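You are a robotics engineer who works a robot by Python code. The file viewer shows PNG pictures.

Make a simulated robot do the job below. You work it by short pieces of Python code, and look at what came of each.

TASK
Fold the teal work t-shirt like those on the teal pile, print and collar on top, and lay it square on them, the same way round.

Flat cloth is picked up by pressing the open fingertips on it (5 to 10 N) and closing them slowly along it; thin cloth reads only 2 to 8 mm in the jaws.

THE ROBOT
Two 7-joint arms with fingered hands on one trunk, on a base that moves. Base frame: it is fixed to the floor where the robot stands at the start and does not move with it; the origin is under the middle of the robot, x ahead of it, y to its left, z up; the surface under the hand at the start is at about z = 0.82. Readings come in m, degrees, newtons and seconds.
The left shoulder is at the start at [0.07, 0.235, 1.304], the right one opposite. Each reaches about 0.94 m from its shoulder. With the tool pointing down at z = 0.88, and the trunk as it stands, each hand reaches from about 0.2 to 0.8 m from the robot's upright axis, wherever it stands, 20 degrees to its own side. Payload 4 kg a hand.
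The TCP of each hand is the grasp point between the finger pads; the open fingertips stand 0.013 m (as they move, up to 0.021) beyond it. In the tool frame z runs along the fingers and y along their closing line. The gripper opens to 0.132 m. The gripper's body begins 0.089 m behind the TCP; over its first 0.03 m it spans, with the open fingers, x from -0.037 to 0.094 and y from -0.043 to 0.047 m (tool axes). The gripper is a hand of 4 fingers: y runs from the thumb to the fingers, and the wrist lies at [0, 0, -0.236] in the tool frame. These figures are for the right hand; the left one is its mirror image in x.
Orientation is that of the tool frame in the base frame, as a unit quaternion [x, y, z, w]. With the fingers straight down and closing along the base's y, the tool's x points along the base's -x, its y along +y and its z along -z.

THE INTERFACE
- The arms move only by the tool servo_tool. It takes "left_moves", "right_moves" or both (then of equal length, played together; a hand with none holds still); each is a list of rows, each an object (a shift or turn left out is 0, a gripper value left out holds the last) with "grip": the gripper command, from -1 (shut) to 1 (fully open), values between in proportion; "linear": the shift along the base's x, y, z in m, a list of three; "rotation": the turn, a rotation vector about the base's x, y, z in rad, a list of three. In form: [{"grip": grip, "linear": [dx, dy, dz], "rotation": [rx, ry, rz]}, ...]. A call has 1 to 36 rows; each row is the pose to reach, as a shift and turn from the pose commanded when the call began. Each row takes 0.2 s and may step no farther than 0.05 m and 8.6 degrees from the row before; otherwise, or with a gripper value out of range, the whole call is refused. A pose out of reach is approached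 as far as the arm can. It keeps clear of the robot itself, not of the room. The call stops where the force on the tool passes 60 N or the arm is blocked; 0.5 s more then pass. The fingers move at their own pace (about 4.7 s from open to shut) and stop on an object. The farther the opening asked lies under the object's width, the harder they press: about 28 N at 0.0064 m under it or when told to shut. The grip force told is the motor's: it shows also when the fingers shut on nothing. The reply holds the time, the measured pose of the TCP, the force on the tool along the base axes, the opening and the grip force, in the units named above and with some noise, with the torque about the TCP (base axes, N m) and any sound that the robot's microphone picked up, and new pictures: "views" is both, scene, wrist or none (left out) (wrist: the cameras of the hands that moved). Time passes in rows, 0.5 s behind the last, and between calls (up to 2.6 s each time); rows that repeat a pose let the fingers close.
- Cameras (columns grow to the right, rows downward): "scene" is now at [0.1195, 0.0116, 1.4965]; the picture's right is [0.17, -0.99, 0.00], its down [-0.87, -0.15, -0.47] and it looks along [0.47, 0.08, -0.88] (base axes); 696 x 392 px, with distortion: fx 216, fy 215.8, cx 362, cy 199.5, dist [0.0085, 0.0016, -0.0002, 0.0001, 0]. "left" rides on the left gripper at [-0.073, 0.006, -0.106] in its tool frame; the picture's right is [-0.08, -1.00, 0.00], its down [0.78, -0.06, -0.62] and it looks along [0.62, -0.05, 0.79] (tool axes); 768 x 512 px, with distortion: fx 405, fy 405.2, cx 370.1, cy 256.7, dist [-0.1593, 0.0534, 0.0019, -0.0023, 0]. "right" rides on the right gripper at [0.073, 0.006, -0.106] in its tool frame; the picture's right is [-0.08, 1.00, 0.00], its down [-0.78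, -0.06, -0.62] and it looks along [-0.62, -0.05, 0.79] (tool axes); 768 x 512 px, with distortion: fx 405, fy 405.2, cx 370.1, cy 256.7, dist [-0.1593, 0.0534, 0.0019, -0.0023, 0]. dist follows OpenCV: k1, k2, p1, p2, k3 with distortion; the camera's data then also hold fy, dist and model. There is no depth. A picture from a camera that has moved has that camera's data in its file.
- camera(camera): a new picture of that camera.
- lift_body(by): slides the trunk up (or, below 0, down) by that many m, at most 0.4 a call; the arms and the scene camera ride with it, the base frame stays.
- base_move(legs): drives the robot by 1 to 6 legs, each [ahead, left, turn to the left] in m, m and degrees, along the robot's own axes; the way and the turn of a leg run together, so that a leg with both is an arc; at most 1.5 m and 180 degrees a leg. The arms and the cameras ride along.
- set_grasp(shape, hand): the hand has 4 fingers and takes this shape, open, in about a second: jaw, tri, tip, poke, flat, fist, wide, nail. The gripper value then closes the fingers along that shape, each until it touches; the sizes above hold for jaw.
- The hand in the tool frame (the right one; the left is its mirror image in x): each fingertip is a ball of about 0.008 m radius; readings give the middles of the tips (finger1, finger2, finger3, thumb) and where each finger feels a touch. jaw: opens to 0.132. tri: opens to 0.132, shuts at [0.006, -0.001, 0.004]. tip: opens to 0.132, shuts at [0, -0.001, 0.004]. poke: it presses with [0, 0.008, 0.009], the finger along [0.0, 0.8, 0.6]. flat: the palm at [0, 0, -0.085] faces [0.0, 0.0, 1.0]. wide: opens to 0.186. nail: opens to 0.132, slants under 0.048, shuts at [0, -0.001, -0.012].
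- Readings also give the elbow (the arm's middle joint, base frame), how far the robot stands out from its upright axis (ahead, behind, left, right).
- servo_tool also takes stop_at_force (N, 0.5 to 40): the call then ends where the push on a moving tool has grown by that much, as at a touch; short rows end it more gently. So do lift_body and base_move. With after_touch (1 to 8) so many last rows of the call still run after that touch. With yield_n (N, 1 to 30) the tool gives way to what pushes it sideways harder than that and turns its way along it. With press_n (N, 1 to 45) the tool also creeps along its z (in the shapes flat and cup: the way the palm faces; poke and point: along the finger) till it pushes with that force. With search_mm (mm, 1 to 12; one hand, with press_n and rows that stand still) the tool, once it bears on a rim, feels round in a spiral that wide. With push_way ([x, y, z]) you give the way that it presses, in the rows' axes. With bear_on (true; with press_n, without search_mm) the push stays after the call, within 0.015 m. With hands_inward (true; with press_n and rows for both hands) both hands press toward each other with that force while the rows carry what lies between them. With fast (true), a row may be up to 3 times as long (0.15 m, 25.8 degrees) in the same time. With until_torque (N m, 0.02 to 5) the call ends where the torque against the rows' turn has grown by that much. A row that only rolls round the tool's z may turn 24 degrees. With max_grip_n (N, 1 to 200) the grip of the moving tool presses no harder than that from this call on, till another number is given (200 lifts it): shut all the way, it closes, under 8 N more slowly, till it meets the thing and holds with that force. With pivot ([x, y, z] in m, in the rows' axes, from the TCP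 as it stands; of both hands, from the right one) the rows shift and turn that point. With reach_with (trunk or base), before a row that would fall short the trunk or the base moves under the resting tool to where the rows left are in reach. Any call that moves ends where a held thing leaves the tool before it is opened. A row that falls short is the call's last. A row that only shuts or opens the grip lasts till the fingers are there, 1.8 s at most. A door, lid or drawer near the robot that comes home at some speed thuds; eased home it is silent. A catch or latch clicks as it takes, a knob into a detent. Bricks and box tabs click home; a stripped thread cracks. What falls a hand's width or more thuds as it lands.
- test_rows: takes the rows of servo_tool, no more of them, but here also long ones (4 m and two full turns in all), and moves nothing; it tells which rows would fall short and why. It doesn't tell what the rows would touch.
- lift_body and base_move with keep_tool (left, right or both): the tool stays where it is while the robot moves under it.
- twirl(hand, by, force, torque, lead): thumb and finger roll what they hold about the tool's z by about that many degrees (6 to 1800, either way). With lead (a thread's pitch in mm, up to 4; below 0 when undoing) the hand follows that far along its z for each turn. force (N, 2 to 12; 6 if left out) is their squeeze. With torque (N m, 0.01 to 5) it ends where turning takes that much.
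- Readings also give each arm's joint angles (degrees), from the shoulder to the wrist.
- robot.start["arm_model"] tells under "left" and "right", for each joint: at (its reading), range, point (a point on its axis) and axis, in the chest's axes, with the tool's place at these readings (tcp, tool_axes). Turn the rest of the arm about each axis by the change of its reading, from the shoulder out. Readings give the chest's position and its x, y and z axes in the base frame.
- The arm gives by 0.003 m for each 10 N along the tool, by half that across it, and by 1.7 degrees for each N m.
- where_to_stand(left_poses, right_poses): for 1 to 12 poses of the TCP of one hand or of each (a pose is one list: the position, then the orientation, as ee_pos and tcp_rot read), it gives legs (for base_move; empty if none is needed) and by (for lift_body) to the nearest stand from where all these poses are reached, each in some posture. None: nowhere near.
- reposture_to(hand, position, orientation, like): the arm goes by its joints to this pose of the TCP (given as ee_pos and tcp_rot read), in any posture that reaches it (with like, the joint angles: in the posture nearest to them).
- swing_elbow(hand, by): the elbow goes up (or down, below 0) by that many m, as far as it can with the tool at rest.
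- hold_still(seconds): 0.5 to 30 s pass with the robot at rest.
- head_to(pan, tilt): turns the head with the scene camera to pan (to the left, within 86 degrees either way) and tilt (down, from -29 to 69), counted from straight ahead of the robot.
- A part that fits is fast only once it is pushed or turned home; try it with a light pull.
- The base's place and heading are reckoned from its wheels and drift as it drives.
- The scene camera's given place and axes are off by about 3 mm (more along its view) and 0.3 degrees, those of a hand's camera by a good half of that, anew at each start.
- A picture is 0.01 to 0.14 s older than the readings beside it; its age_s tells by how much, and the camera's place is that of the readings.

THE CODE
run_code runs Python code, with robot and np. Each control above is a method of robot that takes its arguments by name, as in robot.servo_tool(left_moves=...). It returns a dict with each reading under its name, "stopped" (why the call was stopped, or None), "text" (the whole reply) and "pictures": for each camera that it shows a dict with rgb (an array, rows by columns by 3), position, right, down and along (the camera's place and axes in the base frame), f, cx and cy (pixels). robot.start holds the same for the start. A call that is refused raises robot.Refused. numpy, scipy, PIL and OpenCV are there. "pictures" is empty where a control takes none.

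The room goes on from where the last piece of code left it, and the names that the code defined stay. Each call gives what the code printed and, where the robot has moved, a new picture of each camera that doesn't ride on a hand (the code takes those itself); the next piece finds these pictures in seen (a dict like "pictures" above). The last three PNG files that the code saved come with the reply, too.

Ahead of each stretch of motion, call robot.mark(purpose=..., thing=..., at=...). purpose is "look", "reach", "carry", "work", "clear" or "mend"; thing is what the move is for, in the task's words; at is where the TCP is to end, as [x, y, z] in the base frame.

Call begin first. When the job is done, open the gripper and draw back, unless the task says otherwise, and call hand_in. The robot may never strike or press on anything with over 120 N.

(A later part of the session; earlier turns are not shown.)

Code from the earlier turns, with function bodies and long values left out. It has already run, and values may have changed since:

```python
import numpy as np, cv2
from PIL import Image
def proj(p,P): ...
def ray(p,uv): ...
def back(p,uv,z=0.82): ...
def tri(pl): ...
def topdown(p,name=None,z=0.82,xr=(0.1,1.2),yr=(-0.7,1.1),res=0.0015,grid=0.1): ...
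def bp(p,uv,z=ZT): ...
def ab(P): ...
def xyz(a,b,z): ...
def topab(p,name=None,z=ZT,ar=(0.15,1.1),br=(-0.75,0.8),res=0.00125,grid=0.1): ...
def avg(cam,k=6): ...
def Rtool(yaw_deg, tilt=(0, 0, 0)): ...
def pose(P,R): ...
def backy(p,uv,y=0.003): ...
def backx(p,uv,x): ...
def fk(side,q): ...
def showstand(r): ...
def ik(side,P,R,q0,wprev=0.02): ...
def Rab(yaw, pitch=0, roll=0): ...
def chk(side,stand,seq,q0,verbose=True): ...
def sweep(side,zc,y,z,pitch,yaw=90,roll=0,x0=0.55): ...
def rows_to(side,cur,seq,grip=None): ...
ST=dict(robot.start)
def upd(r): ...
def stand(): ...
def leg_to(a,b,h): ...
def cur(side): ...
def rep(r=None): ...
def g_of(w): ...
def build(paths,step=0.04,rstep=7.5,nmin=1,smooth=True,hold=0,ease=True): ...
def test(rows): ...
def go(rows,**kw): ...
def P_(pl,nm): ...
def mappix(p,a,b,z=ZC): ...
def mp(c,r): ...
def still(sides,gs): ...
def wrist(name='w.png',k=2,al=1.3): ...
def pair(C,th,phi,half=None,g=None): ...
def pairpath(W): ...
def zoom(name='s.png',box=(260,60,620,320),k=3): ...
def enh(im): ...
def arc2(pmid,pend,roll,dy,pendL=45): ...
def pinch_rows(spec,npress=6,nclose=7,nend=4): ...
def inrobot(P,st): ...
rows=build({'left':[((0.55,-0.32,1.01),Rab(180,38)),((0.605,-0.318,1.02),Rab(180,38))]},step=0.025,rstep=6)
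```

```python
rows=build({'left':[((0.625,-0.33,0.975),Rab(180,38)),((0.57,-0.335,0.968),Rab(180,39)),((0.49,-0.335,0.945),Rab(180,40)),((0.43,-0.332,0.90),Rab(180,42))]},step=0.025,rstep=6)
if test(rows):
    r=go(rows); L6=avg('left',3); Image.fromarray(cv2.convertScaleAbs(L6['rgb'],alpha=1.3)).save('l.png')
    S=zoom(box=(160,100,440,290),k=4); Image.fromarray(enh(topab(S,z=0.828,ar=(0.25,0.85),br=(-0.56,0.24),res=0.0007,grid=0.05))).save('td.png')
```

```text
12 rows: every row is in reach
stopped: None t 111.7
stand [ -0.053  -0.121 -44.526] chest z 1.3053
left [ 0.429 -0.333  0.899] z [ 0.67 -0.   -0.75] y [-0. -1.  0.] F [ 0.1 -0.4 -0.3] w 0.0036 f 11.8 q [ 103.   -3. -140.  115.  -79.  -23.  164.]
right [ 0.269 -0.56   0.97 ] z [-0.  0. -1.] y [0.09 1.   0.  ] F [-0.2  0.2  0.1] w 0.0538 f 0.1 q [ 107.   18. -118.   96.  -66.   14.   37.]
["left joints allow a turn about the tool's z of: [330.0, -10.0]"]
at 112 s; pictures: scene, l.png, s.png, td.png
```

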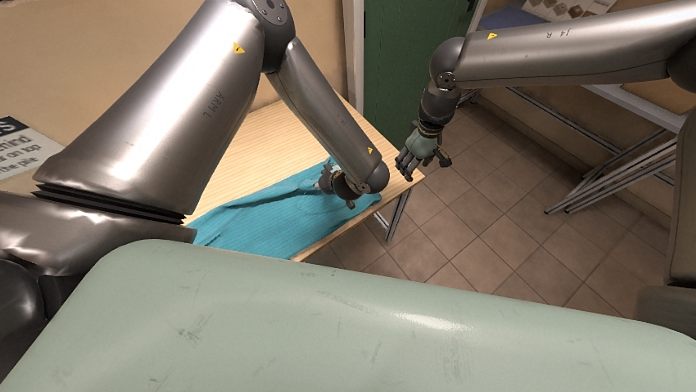

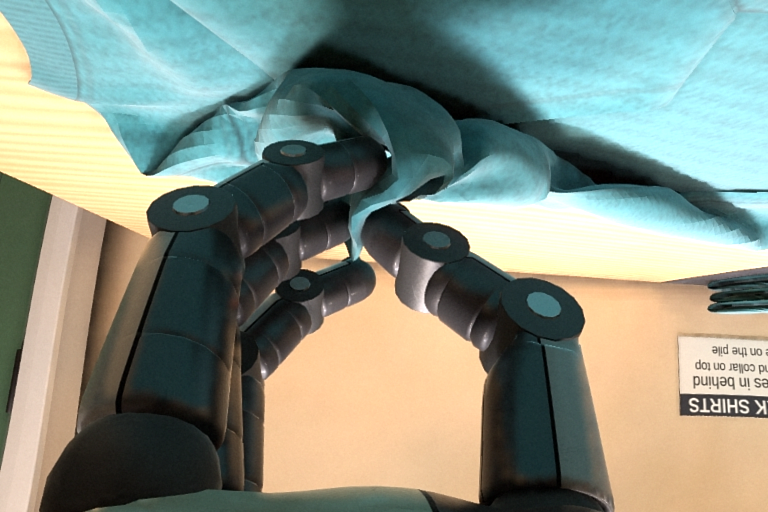

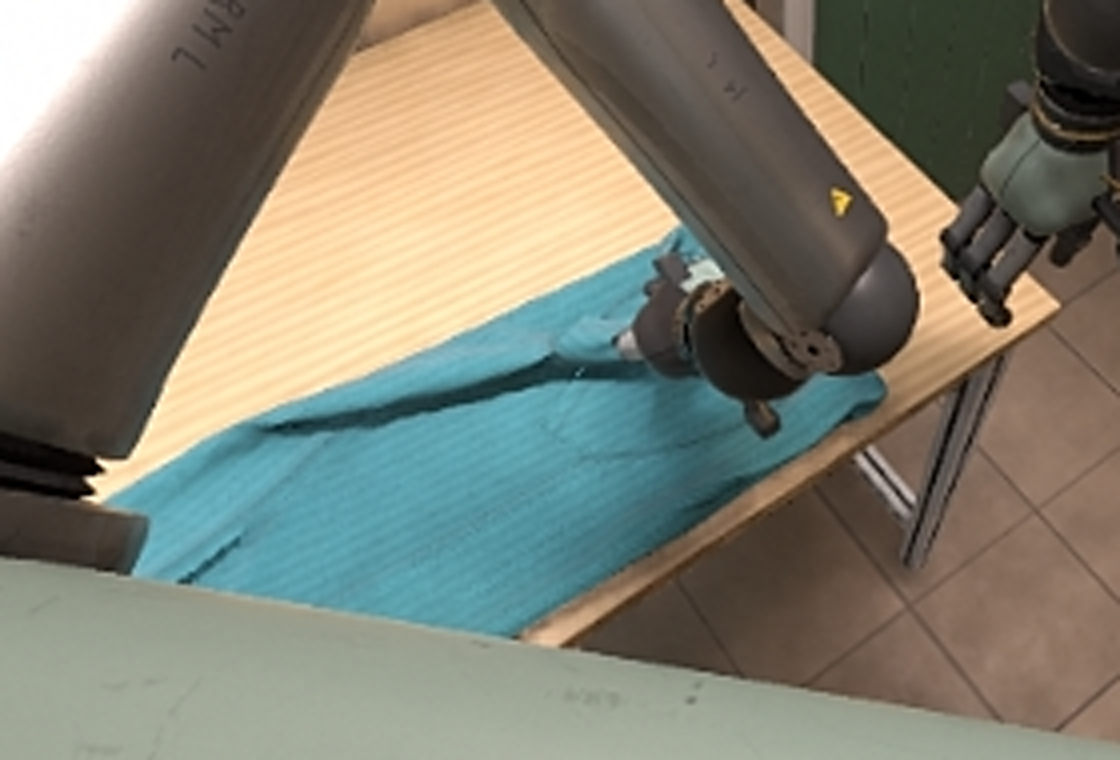

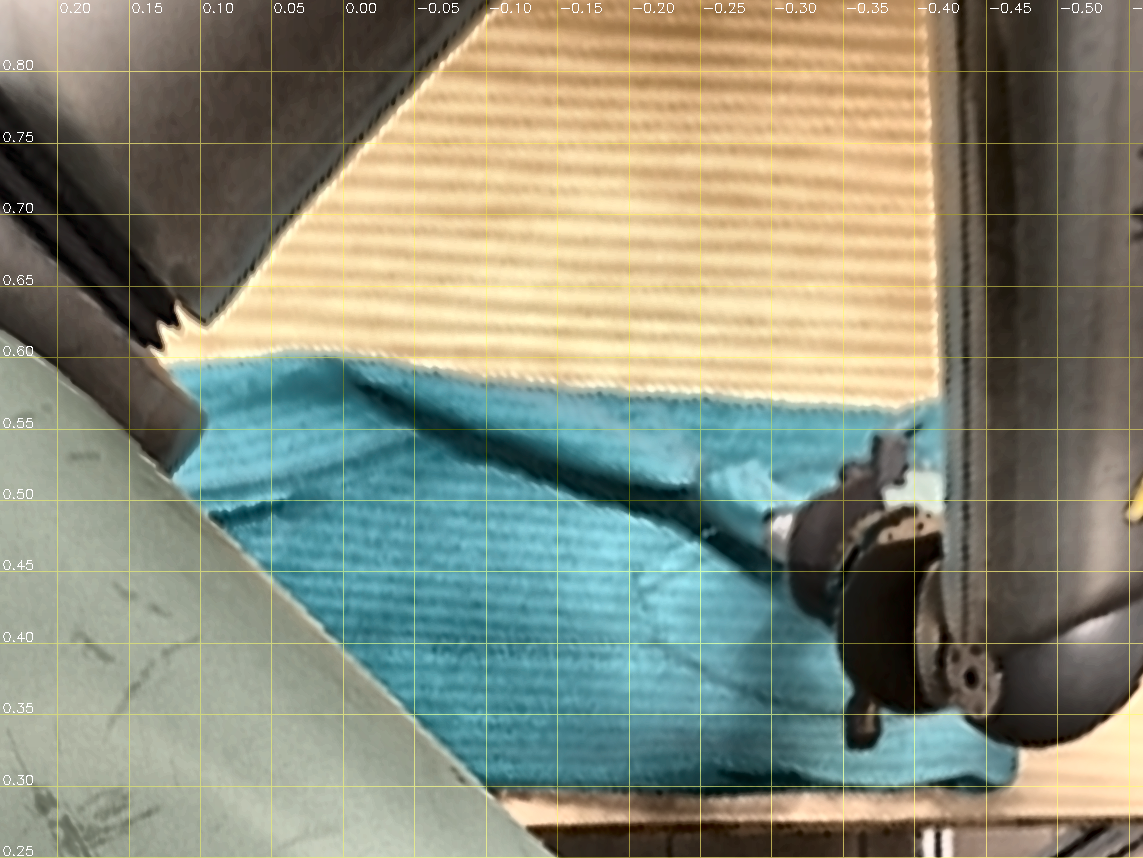

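```python
robot.mark(purpose='clear',thing='teal work t-shirt, second sleeve',at=[float(v) for v in xyz(0.40,-0.332,0.905)])
rows=build({'left':[((0.412,-0.33,0.895),Rab(180,42))]},step=0.02)
last=rows['left_moves'][-1]
rows['left_moves']+=[dict(last,grip=g_of(0.045))]
r=go(rows)
robot.mark(purpose='reach',thing='teal work t-shirt, both shoulders',at=[float(v) for v in xyz(0.52,-0.44,0.84)])
g65=g_of(0.06)
rows=build({'left':[((0.405,-0.335,0.935),Rab(180,32),g_of(0.05)),((0.47,-0.40,0.955),Rab(205,10),g65),((0.525,-0.445,0.94),Rab(245),g65)],
            'right':[((0.27,-0.55,0.97),Rab(10),g65),((0.28,-0.51,0.96),Rab(45),g65),((0.325,-0.445,0.94),Rab(90),g65)]},step=0.04,rstep=8)
if test(rows):
    r=go(rows); L7,R7=wrist(k=5); S=zoom(box=(160,100,440,290),k=4); Image.fromarray(enh(topab(S,z=0.828,ar=(0.25,0.85),br=(-0.56,0.24),res=0.0007,grid=0.05))).save('td.png')
```

```text
stopped: None t 113.2
stand [ -0.053  -0.121 -44.526] chest z 1.306
left [ 0.412 -0.33   0.895] z [ 0.67  0.   -0.74] y [ 0.01 -1.    0.  ] F [-0.1 -0.2  0.1] w 0.0451 f 0.1 q [ 102.   -7. -141.  115.  -79.  -21.  168.]
right [ 0.269 -0.56   0.97 ] z [-0.  0. -1.] y [0.09 1.   0.  ] F [0.  0.1 0.2] w 0.0538 f 0.1 q [ 107.   18. -118.   96.  -66.   13.   37.]
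["left joints allow a turn about the tool's z of: [340.0, 0.0]"]
13 rows: every row is in reach
stopped: None t 117.2
stand [ -0.053  -0.121 -44.526] chest z 1.3049
left [ 0.525 -0.444  0.941] z [ 0.01  0.   -1.  ] y [ 0.9  -0.43  0.01] F [-0.3 -0.2  0.3] w 0.0599 f 0.0 q [  99.   20. -118.   71.  -69.   15.  161.]
right [ 0.326 -0.444  0.94 ] z [ 0.  0. -1.] y [-1. -0. -0.] F [ 0.1 -0.   0.2] w 0.0591 f 0.2 q [ 110.   -3. -126.   93.  -52.   18.  -39.]
["left joints allow a turn about the tool's z of: [350.0, -20.0]", "right joints allow a turn about the tool's z of: [220.0, -140.0]"]
at 117 s; pictures: scene, w.png, s.png, td.png
```

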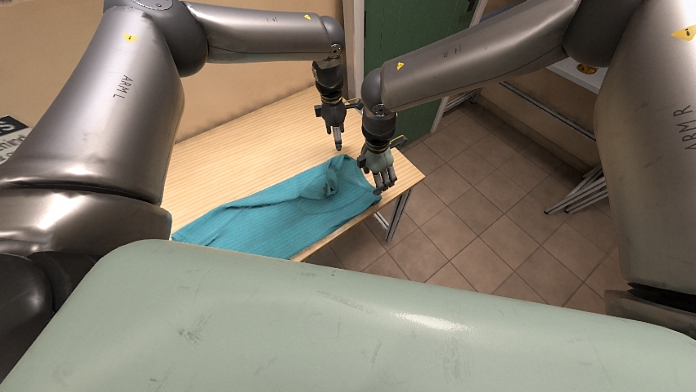

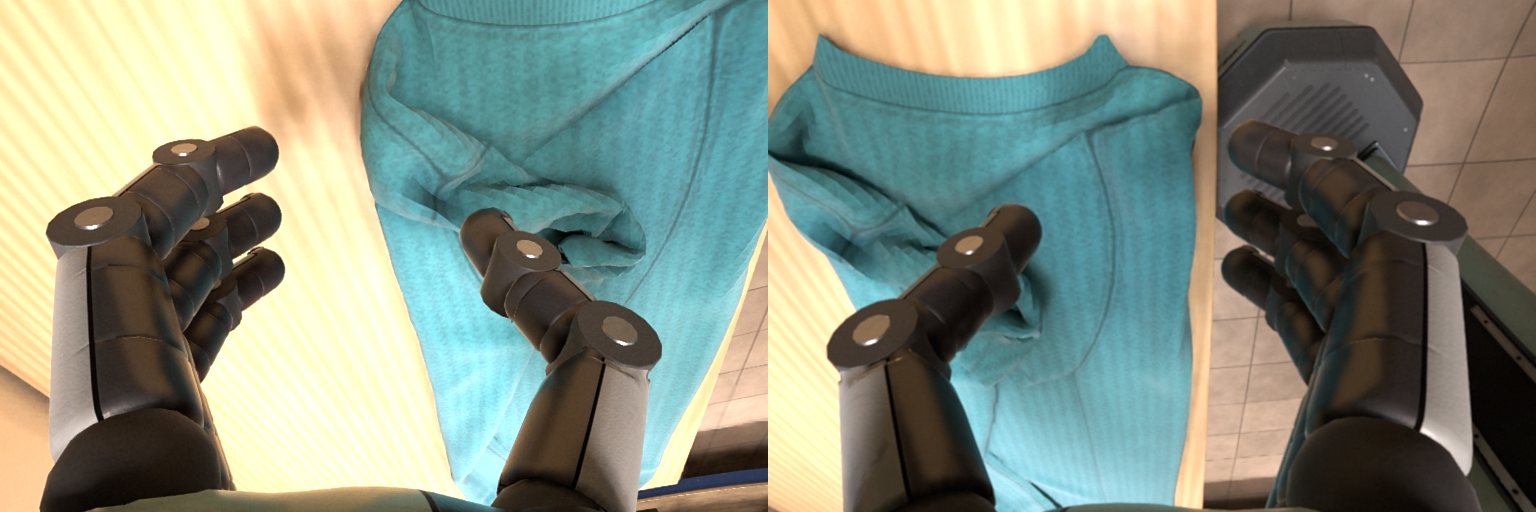

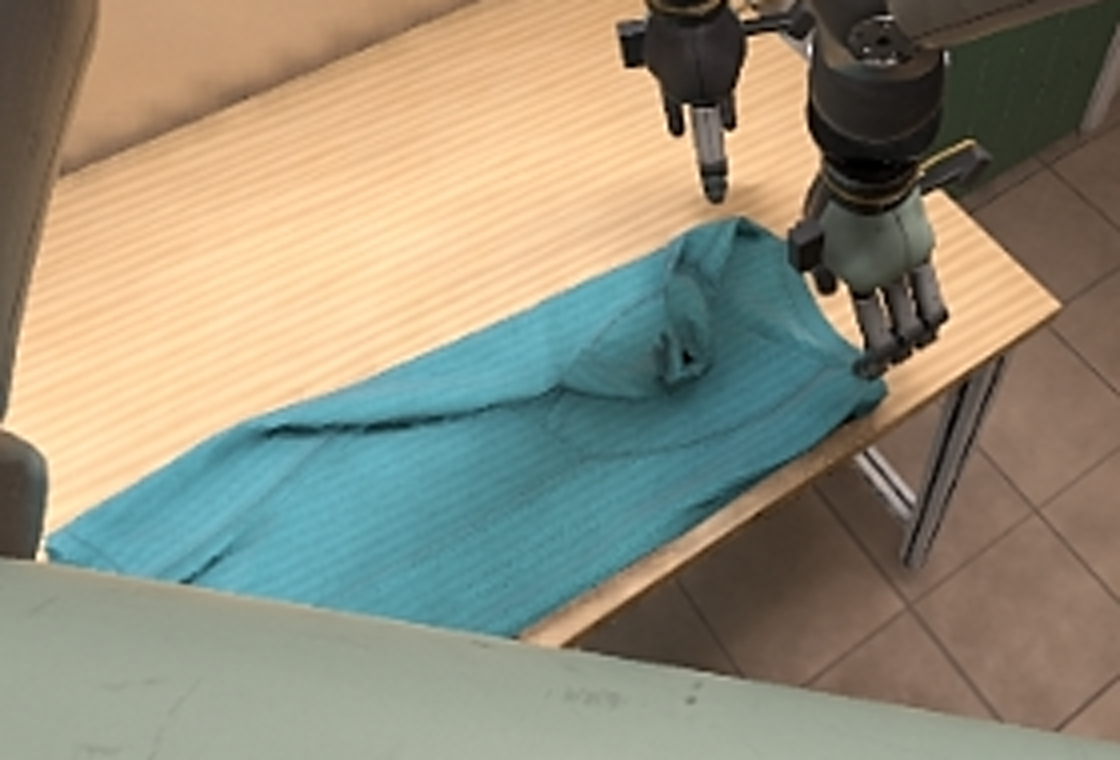

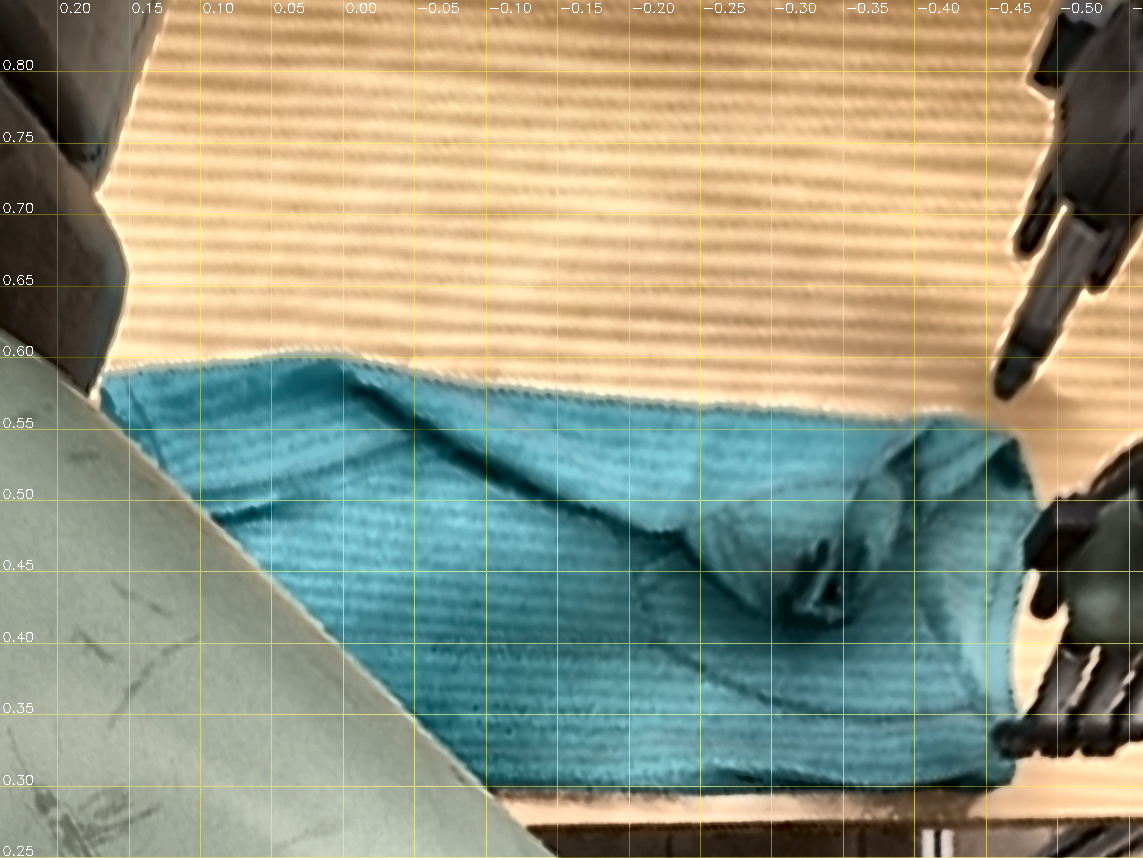

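```python
a1=topab(L7,z=0.835,ar=(0.25,0.62),br=(-0.53,-0.28),res=0.0005,grid=0.025); a2=topab(R7,z=0.835,ar=(0.25,0.62),br=(-0.53,-0.28),res=0.0005,grid=0.025)
Image.fromarray(enh(np.hstack([a1,a2]))).save('td.png')
qL=np.array(ST['left_joint angles']); qR=np.array(ST['right_joint angles'])
for st1 in [(-0.05,0.62,-45,1.305),(-0.05,0.72,-45,1.305),(0.03,0.70,-58,1.305)]:
    print(st1)
    chk('left',st1,[((0.55,0.05,0.92),Rab(245,5,-45)),((0.55,0.1,0.92),Rab(245,10,-70)),((0.55,0.15,0.91),Rab(245,15,-100)),((0.54,0.22,0.92),Rab(245,15,-100))],qL)
    chk('right',st1,[((0.36,0.05,0.92),Rab(90,25,-45)),((0.36,0.1,0.92),Rab(90,32,-70)),((0.36,0.15,0.91),Rab(90,35,-100)),((0.35,0.22,0.92),Rab(90,35,-100))],qR)
```

```text
(-0.05, 0.62, -45, 1.305)
l [0.55 0.05 0.92] rel [ 0.82  0.02 -0.38] err 0.000 0.0 [ 73.  11. -87.  41. -33.  -1. 136.] margin 34 elb [ 0.4   0.27 -0.1 ]
l [0.55 0.1  0.92] rel [ 0.79  0.06 -0.38] err 0.000 0.0 [ 51.  28. -73.  67.  -2.  -5. 122.] margin 50 elb [ 0.32  0.37 -0.19]
l [0.55 0.15 0.91] rel [ 0.75  0.09 -0.39] err 0.000 0.0 [ 31.  19. -57.  54.  25.  26. 115.] margin 42 elb [ 0.25  0.32 -0.28]
l [0.54 0.22 0.92] rel [ 0.7   0.13 -0.38] err 0.000 0.0 [ 22.  30. -54.  72.  25.  23. 112.] margin 53 elb [ 0.2   0.39 -0.28]
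r [0.36 0.05 0.92] rel [ 0.69 -0.11 -0.38] err 0.000 0.0 [  90.   16. -121.   89.  -53.  -49.  -75.] margin 26 elb [ 0.41 -0.31 -0.01]
r [0.36 0.1  0.92] rel [ 0.65 -0.08 -0.38] err 0.000 0.0 [  77.   12. -119.   90.  -52.  -86.  -86.] margin 28 elb [ 0.4  -0.28 -0.09]
r [0.36 0.15 0.91] rel [ 0.62 -0.04 -0.39] err 0.000 0.0 [  67.   -2. -131.   73.  -50. -110.  -92.] margin 5 elb [ 0.38 -0.2  -0.16]
r [0.35 0.22 0.92] rel [ 0.56 -0.   -0.38] err 0.001 0.2 [  72.   -8. -145.   84.   -1. -115. -131.] margin 0 elb [ 0.38 -0.17 -0.13]
(-0.05, 0.72, -45, 1.305)
l [0.55 0.05 0.92] rel [ 0.89 -0.05 -0.38] err 0.039 3.2 [  76.  -11. -130.   10.  -13.   23.  172.] margin 0 elb [ 0.39  0.14 -0.1 ]
l [0.55 0.1  0.92] rel [ 0.86 -0.01 -0.38] err 0.009 0.7 [  62.   -8. -123.    2.   17.   16.  172.] margin 0 elb [ 0.36  0.16 -0.17]
l [0.55 0.15 0.91] rel [ 0.82  0.02 -0.39] err 0.003 0.3 [ 47.  -5. -32.  10.  -0.  45.  88.] margin 8 elb [ 0.34  0.19 -0.21]
l [0.54 0.22 0.92] rel [ 0.77  0.06 -0.38] err 0.000 0.0 [ 25.   7. -24.  53.  -8.  28.  82.] margin 30 elb [ 0.24  0.27 -0.3 ]
r [0.36 0.05 0.92] rel [ 0.76 -0.18 -0.38] err 0.000 0.0 [  89.   23. -121.   79.  -38.  -41.  -95.] margin 26 elb [ 0.4  -0.35 -0.02]
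r [0.36 0.1  0.92] rel [ 0.72 -0.15 -0.38] err 0.000 0.0 [  86.   16. -134.   86.  -19.  -73. -106.] margin 13 elb [ 0.4  -0.31 -0.05]
r [0.36 0.15 0.91] rel [ 0.69 -0.11 -0.39] err 0.000 0.0 [  74.   -2. -145.   69.  -42.  -96.  -87.] margin 2 elb [ 0.39 -0.21 -0.12]
r [0.35 0.22 0.92] rel [ 0.63 -0.07 -0.38] err 0.000 0.0 [  70.    1. -133.   76.  -50. -109.  -90.] margin 6 elb [ 0.38 -0.22 -0.14]
(0.03, 0.7, -58, 1.305)
l [0.55 0.05 0.92] rel [ 0.82  0.1  -0.38] err 0.000 0.0 [ 70.  21. -81.  54. -33. -15. 142.] margin 30 elb [ 0.38  0.33 -0.11]
l [0.55 0.1  0.92] rel [ 0.78  0.12 -0.38] err 0.000 0.0 [ 47.  34. -73.  76.   6. -18. 124.] margin 48 elb [ 0.3   0.41 -0.2 ]
l [0.55 0.15 0.91] rel [ 0.74  0.15 -0.39] err 0.000 0.0 [ 28.  23. -62.  61.  40.  13. 117.] margin 44 elb [ 0.23  0.35 -0.28]
l [0.54 0.22 0.92] rel [ 0.67  0.18 -0.38] err 0.000 0.0 [ 18.  33. -59.  79.  41.  11. 112.] margin 43 elb [ 0.18  0.4  -0.28]
r [0.36 0.05 0.92] rel [ 0.72 -0.06 -0.38] err 0.000 0.0 [  90.   16. -122.   85.  -35.  -43.  -98.] margin 25 elb [ 0.41 -0.31 -0.02]
r [0.36 0.1  0.92] rel [ 0.68 -0.04 -0.38] err 0.000 0.0 [  89.    7. -140.   91.  -14.  -74. -106.] margin 7 elb [ 0.41 -0.26 -0.03]
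r [0.36 0.15 0.91] rel [ 0.64 -0.01 -0.39] err 0.000 0.0 [  73.  -10. -146.   72.  -55. -101.  -75.] margin 1 elb [ 0.38 -0.16 -0.12]
r [0.35 0.22 0.92] rel [ 0.57  0.02 -0.38] err 0.000 0.0 [  69.   -6. -136.   82.  -53. -113.  -87.] margin 2 elb [ 0.38 -0.18 -0.14]
at 117 s; pictures: td.png
```

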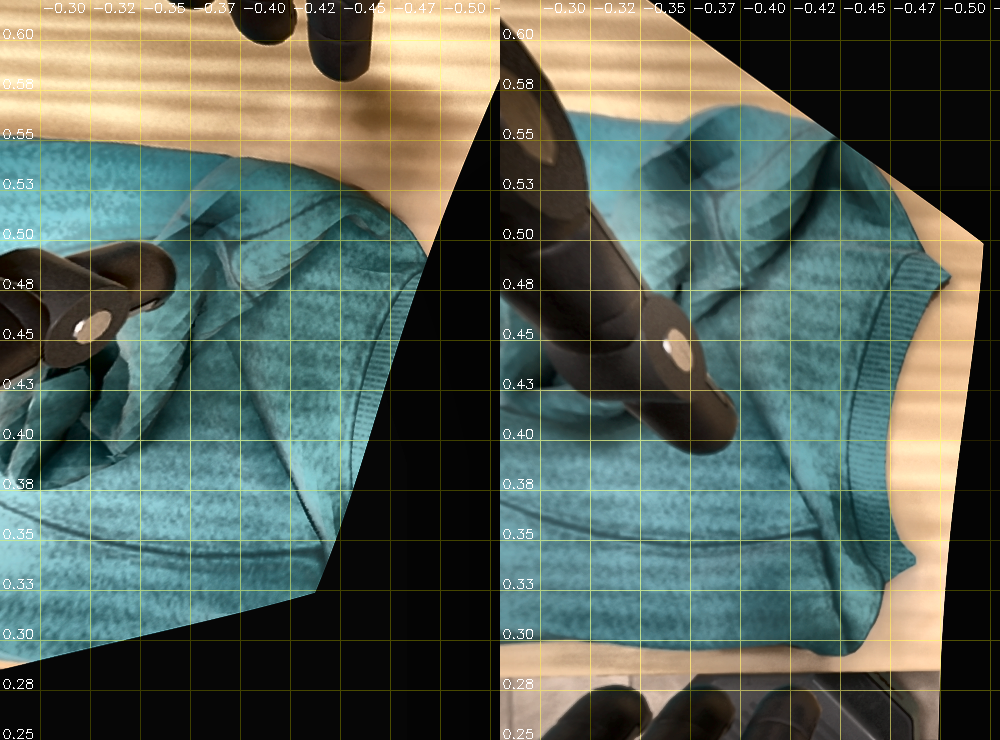

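```python
gl=g_of(0.058); gr=g_of(0.055)
rows=build({'left':[((0.512,-0.44,0.885),Rab(245),gl),((0.512,-0.44,0.843),Rab(245),gl)],'right':[((0.326,-0.432,0.885),Rab(90),gr),((0.326,-0.432,0.843),Rab(90),gr)]},step=0.025)
if test(rows):
    r=go(rows); wrist('w0.png')
    r=go(pinch_rows({'left':(0.058,(-0.011,0.005)),'right':(0.055,(0.012,0))},npress=7,nclose=14,nend=4),press_n=6,max_grip_n=16)
    print([l for l in r['text'].split('\n') if 'touch' in l or 'fingertips' in l or 'mean' in l])
    wrist()
```

```text
5 rows: every row is in reach
stopped: None t 118.8
stand [ -0.053  -0.121 -44.526] chest z 1.304
left [ 0.512 -0.44   0.842] z [-0.    0.01 -1.  ] y [ 0.9  -0.43 -0.01] F [-0.2  0.2  0.6] w 0.0585 f 0.0 q [  87.   19. -116.   65.  -65.    9.  158.]
right [ 0.326 -0.432  0.843] z [ 0.  0. -1.] y [-1. -0. -0.] F [ 0.2 -0.3  0.1] w 0.0552 f 0.0 q [  97.   -6. -130.   85.  -50.   10.  -42.]
["left joints allow a turn about the tool's z of: [350.0, -20.0]", "right joints allow a turn about the tool's z of: [230.0, -140.0]"]
stopped: None t 130.3
stand [ -0.053  -0.121 -44.526] chest z 1.3045
left [ 0.502 -0.436  0.835] z [ 0.  0. -1.] y [ 0.91 -0.42  0.  ] F [ 0.3 -0.6  5.6] w 0.0 f 15.9 q [  86.   20. -115.   67.  -64.    6.  160.]
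right [ 0.336 -0.432  0.838] z [ 0.  0. -1.] y [-1. -0. -0.] F [-1.6  0.2  5.2] w 0.0 f 15.8 q [  96.   -8. -130.   81.  -50.   12.  -44.]
["left joints allow a turn about the tool's z of: [350.0, -20.0]", "right joints allow a turn about the tool's z of: [230.0, -140.0]"]
['left_mean force: [0.92, -0.16, 6.05]', 'left_fingertips: [[-0.0234, -0.003, 0.0017], [0.0004, 0.0116, 0.0061], [0.0232, -0.0005, 0.0031], [-0.0005, -0.0073, 0.0022]]', 'left_touch: [-, [-0.0009, 0.0102, 0.0163], -, -]', 'right_mean force: [-2.03, -0.66, 5.99]', 'right_fingertips: [[0.0234, 0.0032, 0.006], [-0.0008, 0.008, 0.0073], [-0.0235, 0.0042, 0.0061], [-0.0006, -0.013, 0.0036]]', 'right_touch: [-, [0.0001, 0.0074, 0.0163], -, -]']
at 132 s; pictures: scene, w0.png, w.png
```

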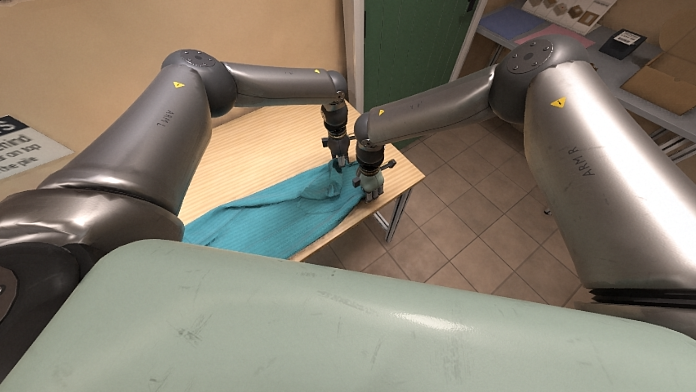

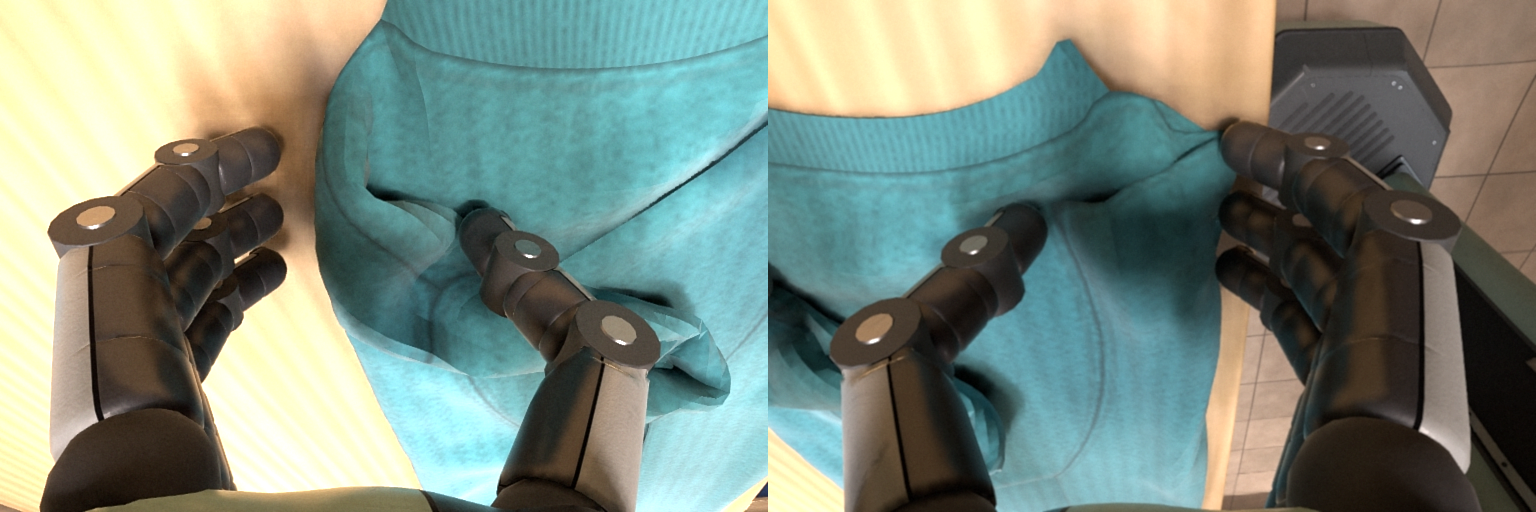

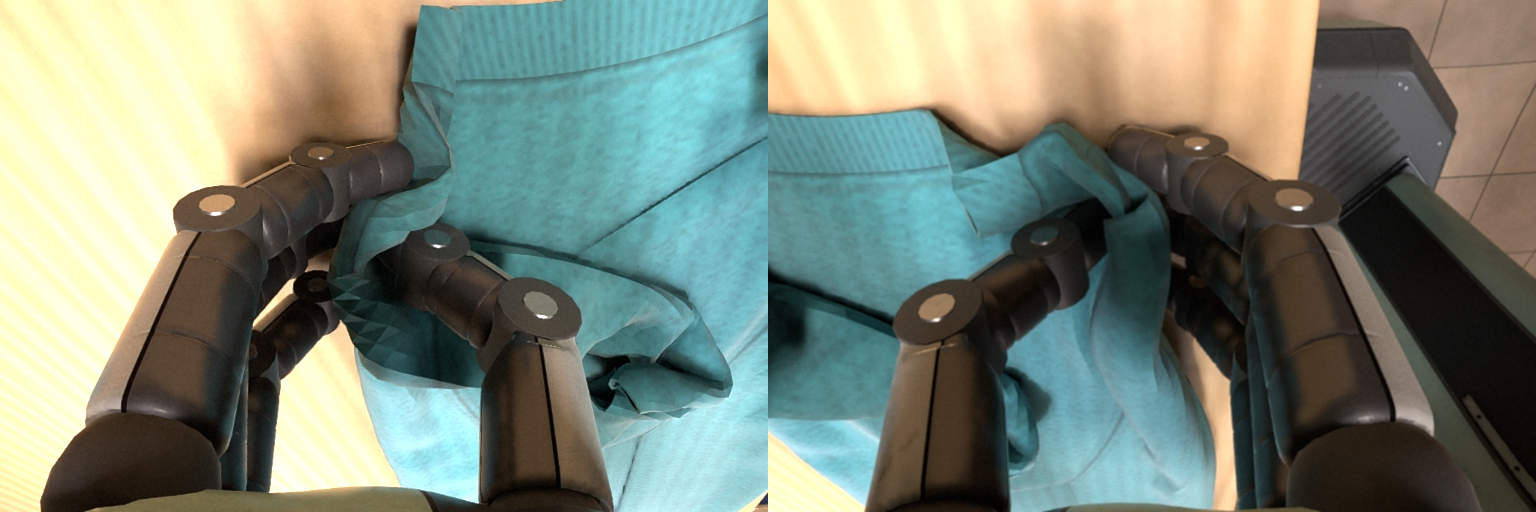

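```python
robot.mark(purpose='work',thing='teal work t-shirt: fold in half, collar onto the hem',at=[float(v) for v in xyz(0.545,0.145,0.905)])
rows=build({'left':[((0.504,-0.43,0.87),Rab(245,2,-10)),((0.512,-0.405,0.90),Rab(245,5,-25)),((0.52,-0.375,0.912),Rab(245,8,-38))],
            'right':[((0.338,-0.426,0.872),Rab(90,6,-8)),((0.346,-0.40,0.90),Rab(90,18,-20)),((0.354,-0.37,0.912),Rab(90,28,-30))]},step=0.02,rstep=6)
if test(rows):
    r=go(rows); print([l for l in r['text'].split('\n') if 'touch' in l or 'fingertips' in l]); wrist(); S=zoom(box=(160,100,440,290),k=4)
```

```text
9 rows: every row is in reach
stopped: None t 134.3
stand [ -0.053  -0.121 -44.526] chest z 1.3062
left [ 0.519 -0.375  0.909] z [ 0.14 -0.61 -0.78] y [ 0.9  -0.25  0.35] F [ 0.2  0.1 -0.4] w 0.0 f 16.1 q [  84.   63. -111.  112.  -26.  -19.  149.]
right [ 0.355 -0.371  0.91 ] z [ 0.47 -0.45 -0.76] y [-0.88 -0.23 -0.4 ] F [-0.5 -0.1  0.2] w 0.0 f 16.1 q [  98.  -23. -123.  101.  -76.  -33.  -14.]
["left joints allow a turn about the tool's z of: [330.0, -20.0]", "right joints allow a turn about the tool's z of: [190.0, -150.0]"]
['left_fingertips: [[-0.0234, -0.003, 0.0017], [-0.0001, 0.013, 0.0075], [0.0229, -0.0022, 0.003], [0.0003, -0.0056, 0.0017]]', 'right_fingertips: [[0.0226, -0.0022, 0.0041], [0.0004, 0.008, 0.0073], [-0.023, 0.0008, 0.005], [-0.0005, -0.013, 0.0035]]']
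at 134 s; pictures: scene, w.png, s.png
```

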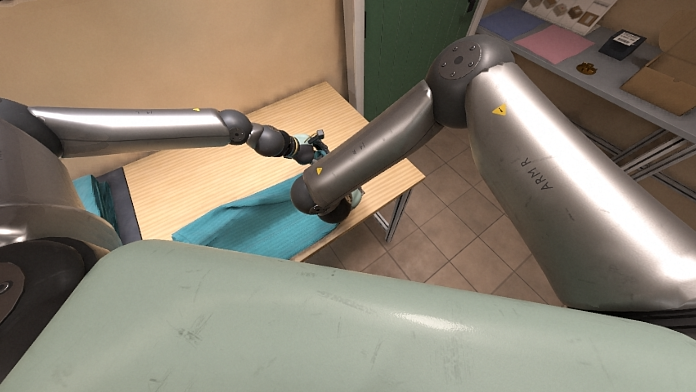

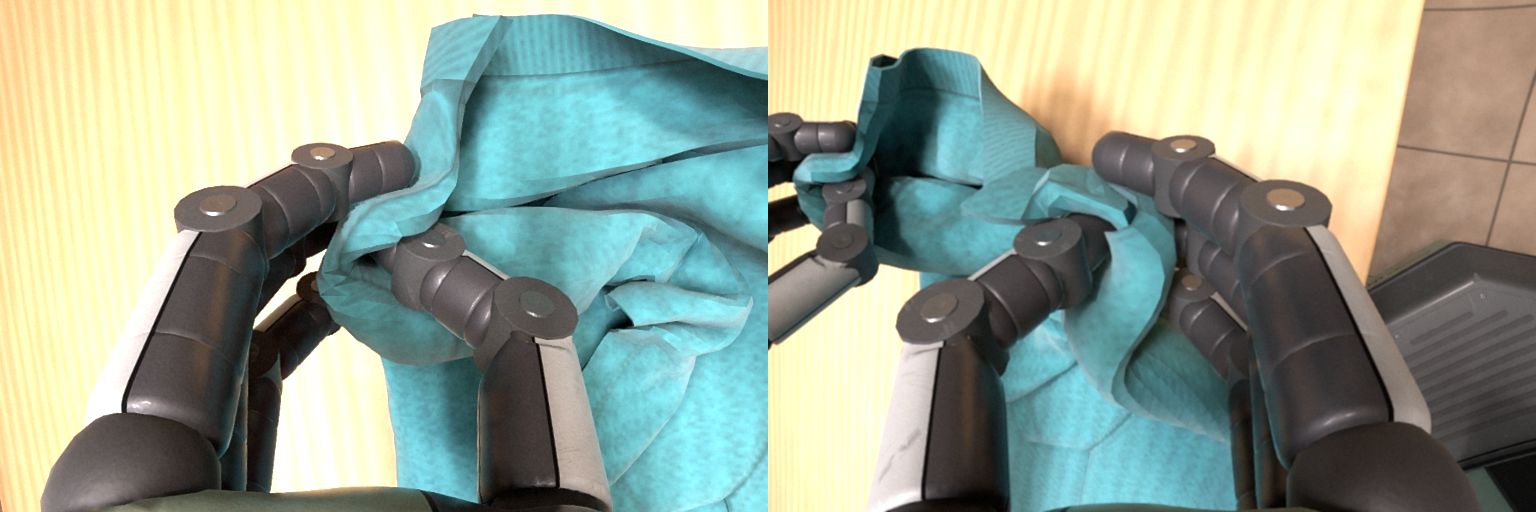

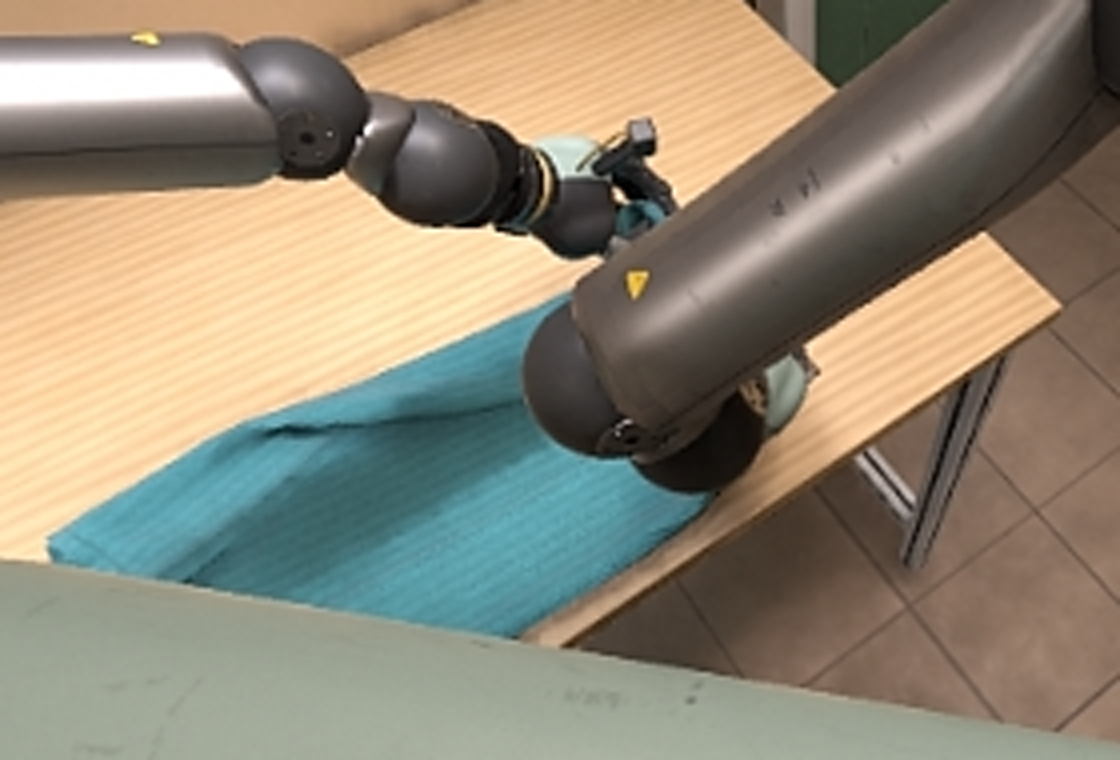

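```python
r=upd(robot.base_move(legs=[leg_to(-0.06,0.12,-45)],keep_tool='both')); rep(r)
rows=build({'left':[((0.538,-0.335,0.916),Rab(245,10,-52))],'right':[((0.347,-0.33,0.916),Rab(90,30,-48))]},step=0.02,rstep=6)
if test(rows):
    r=go(rows); print([l for l in r['text'].split('\n') if 'touch' in l or 'fingertips' in l]); wrist(); S=zoom(box=(240,60,520,250),k=4)
```

```text
stopped: None t 139.8
stand [ -0.059   0.121 -44.926] chest z 1.3051
left [ 0.516 -0.373  0.909] z [ 0.14 -0.61 -0.78] y [ 0.9  -0.25  0.36] F [ 0.6 -0.3 -0.4] w 0.0 f 15.7 q [  82.   25. -104.   72.  -33.  -11.  156.]
right [ 0.353 -0.369  0.91 ] z [ 0.47 -0.45 -0.76] y [-0.88 -0.23 -0.41] F [-0.5  0.   0.1] w 0.0 f 16.7 q [ 104.    6. -137.   99.  -42.  -33.  -52.]
4 rows: every row is in reach
stopped: None t 141.2
stand [ -0.059   0.121 -44.926] chest z 1.3056
left [ 0.538 -0.335  0.916] z [ 0.17 -0.78 -0.61] y [ 0.89 -0.13  0.43] F [-0.4  0.1 -0.6] w 0.0 f 15.6 q [  74.   38. -102.   84.  -13.  -16.  147.]
right [ 0.347 -0.33   0.916] z [ 0.5  -0.65 -0.58] y [-0.87 -0.37 -0.34] F [ 0.2 -0.2 -0.2] w 0.0 f 15.5 q [  92.   -2. -127.   98.  -74.  -55.  -39.]
["left joints allow a turn about the tool's z of: [340.0, -120.0]", "right joints allow a turn about the tool's z of: [360.0, -140.0]"]
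['left_fingertips: [[-0.0234, -0.003, 0.0017], [-0.0001, 0.013, 0.0075], [0.0235, -0.0027, 0.0032], [0.0003, -0.0056, 0.0017]]', 'right_fingertips: [[0.0226, -0.0022, 0.0041], [0.0004, 0.008, 0.0073], [-0.023, 0.0008, 0.005], [-0.0005, -0.013, 0.0035]]']
at 142 s; pictures: scene, w.png, s.png
```

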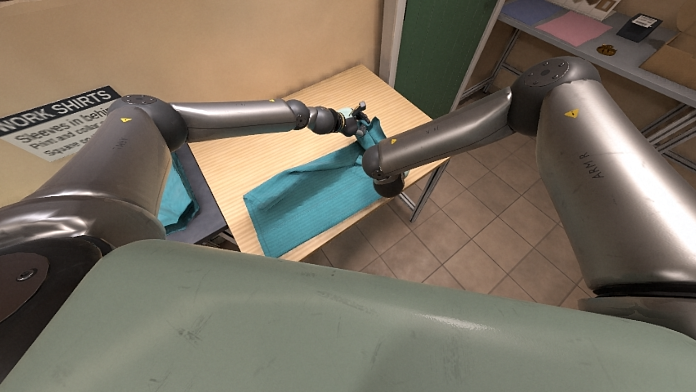

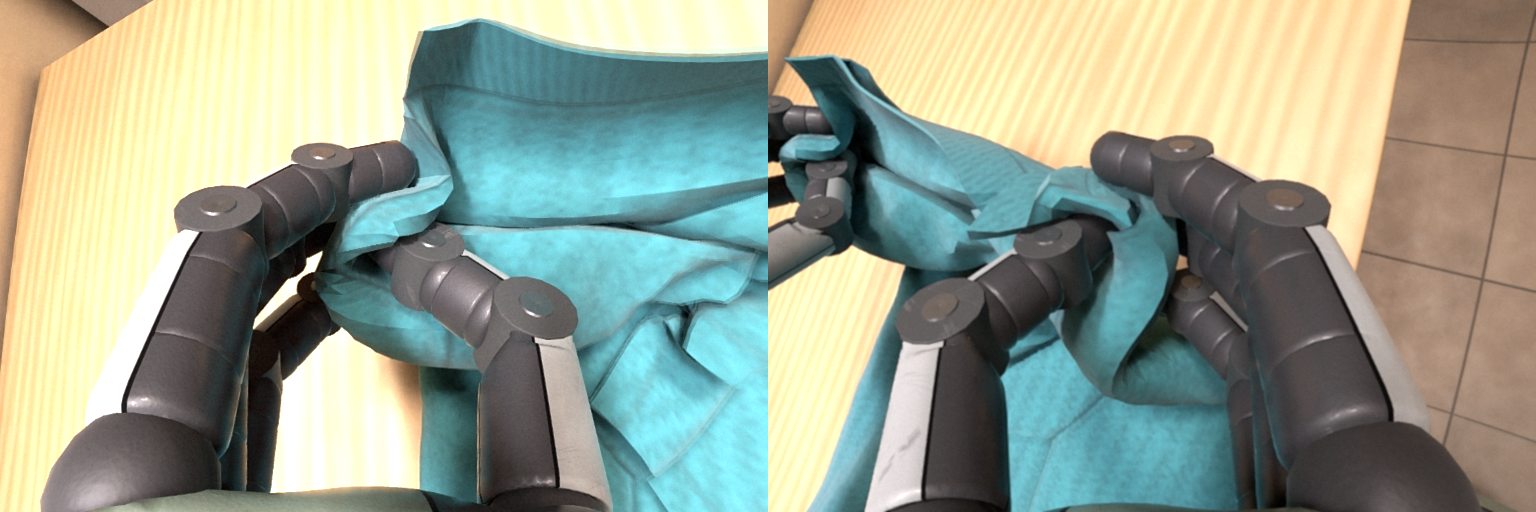

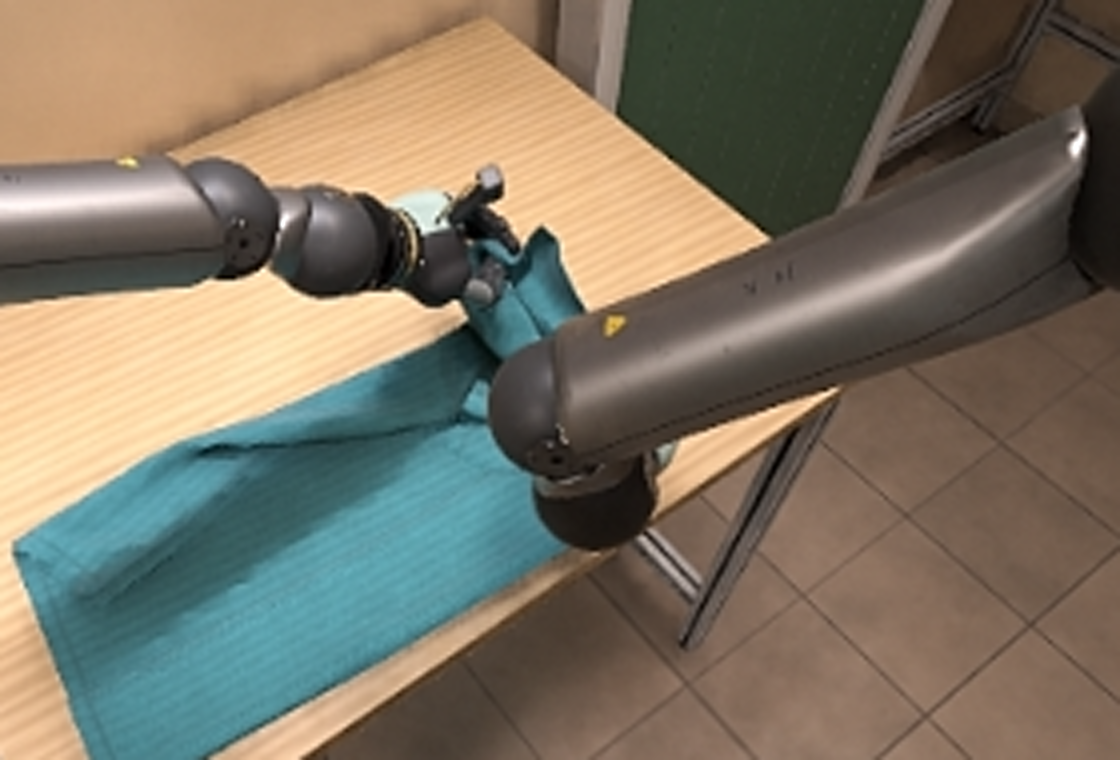

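```python
r=upd(robot.base_move(legs=[leg_to(-0.055,0.42,-45)])); rep(r); print([l for l in r['text'].split('\n') if 'touch' in l or 'cut' in l or 'sound' in l])
wrist(); S=zoom(box=(260,80,500,260),k=5); Image.fromarray(enh(topab(S,z=0.83,ar=(0.2,0.8),br=(-0.45,0.35),res=0.0007,grid=0.05))).save('td.png')
```

```text
stopped: None t 144.6
stand [ -0.053   0.42  -45.426] chest z 1.3055
left [ 0.542 -0.038  0.916] z [ 0.17 -0.78 -0.61] y [ 0.89 -0.14  0.43] F [-0.4  0.3 -1. ] w 0.0 f 16.9 q [  74.   38. -101.   84.  -13.  -16.  147.]
right [ 0.351 -0.033  0.916] z [ 0.5  -0.65 -0.58] y [-0.87 -0.37 -0.34] F [ 0.2 -0.1 -0.6] w 0.0 f 15.2 q [  92.   -2. -127.   98.  -74.  -55.  -39.]
[]
at 145 s; pictures: scene, w.png, s.png, td.png
```

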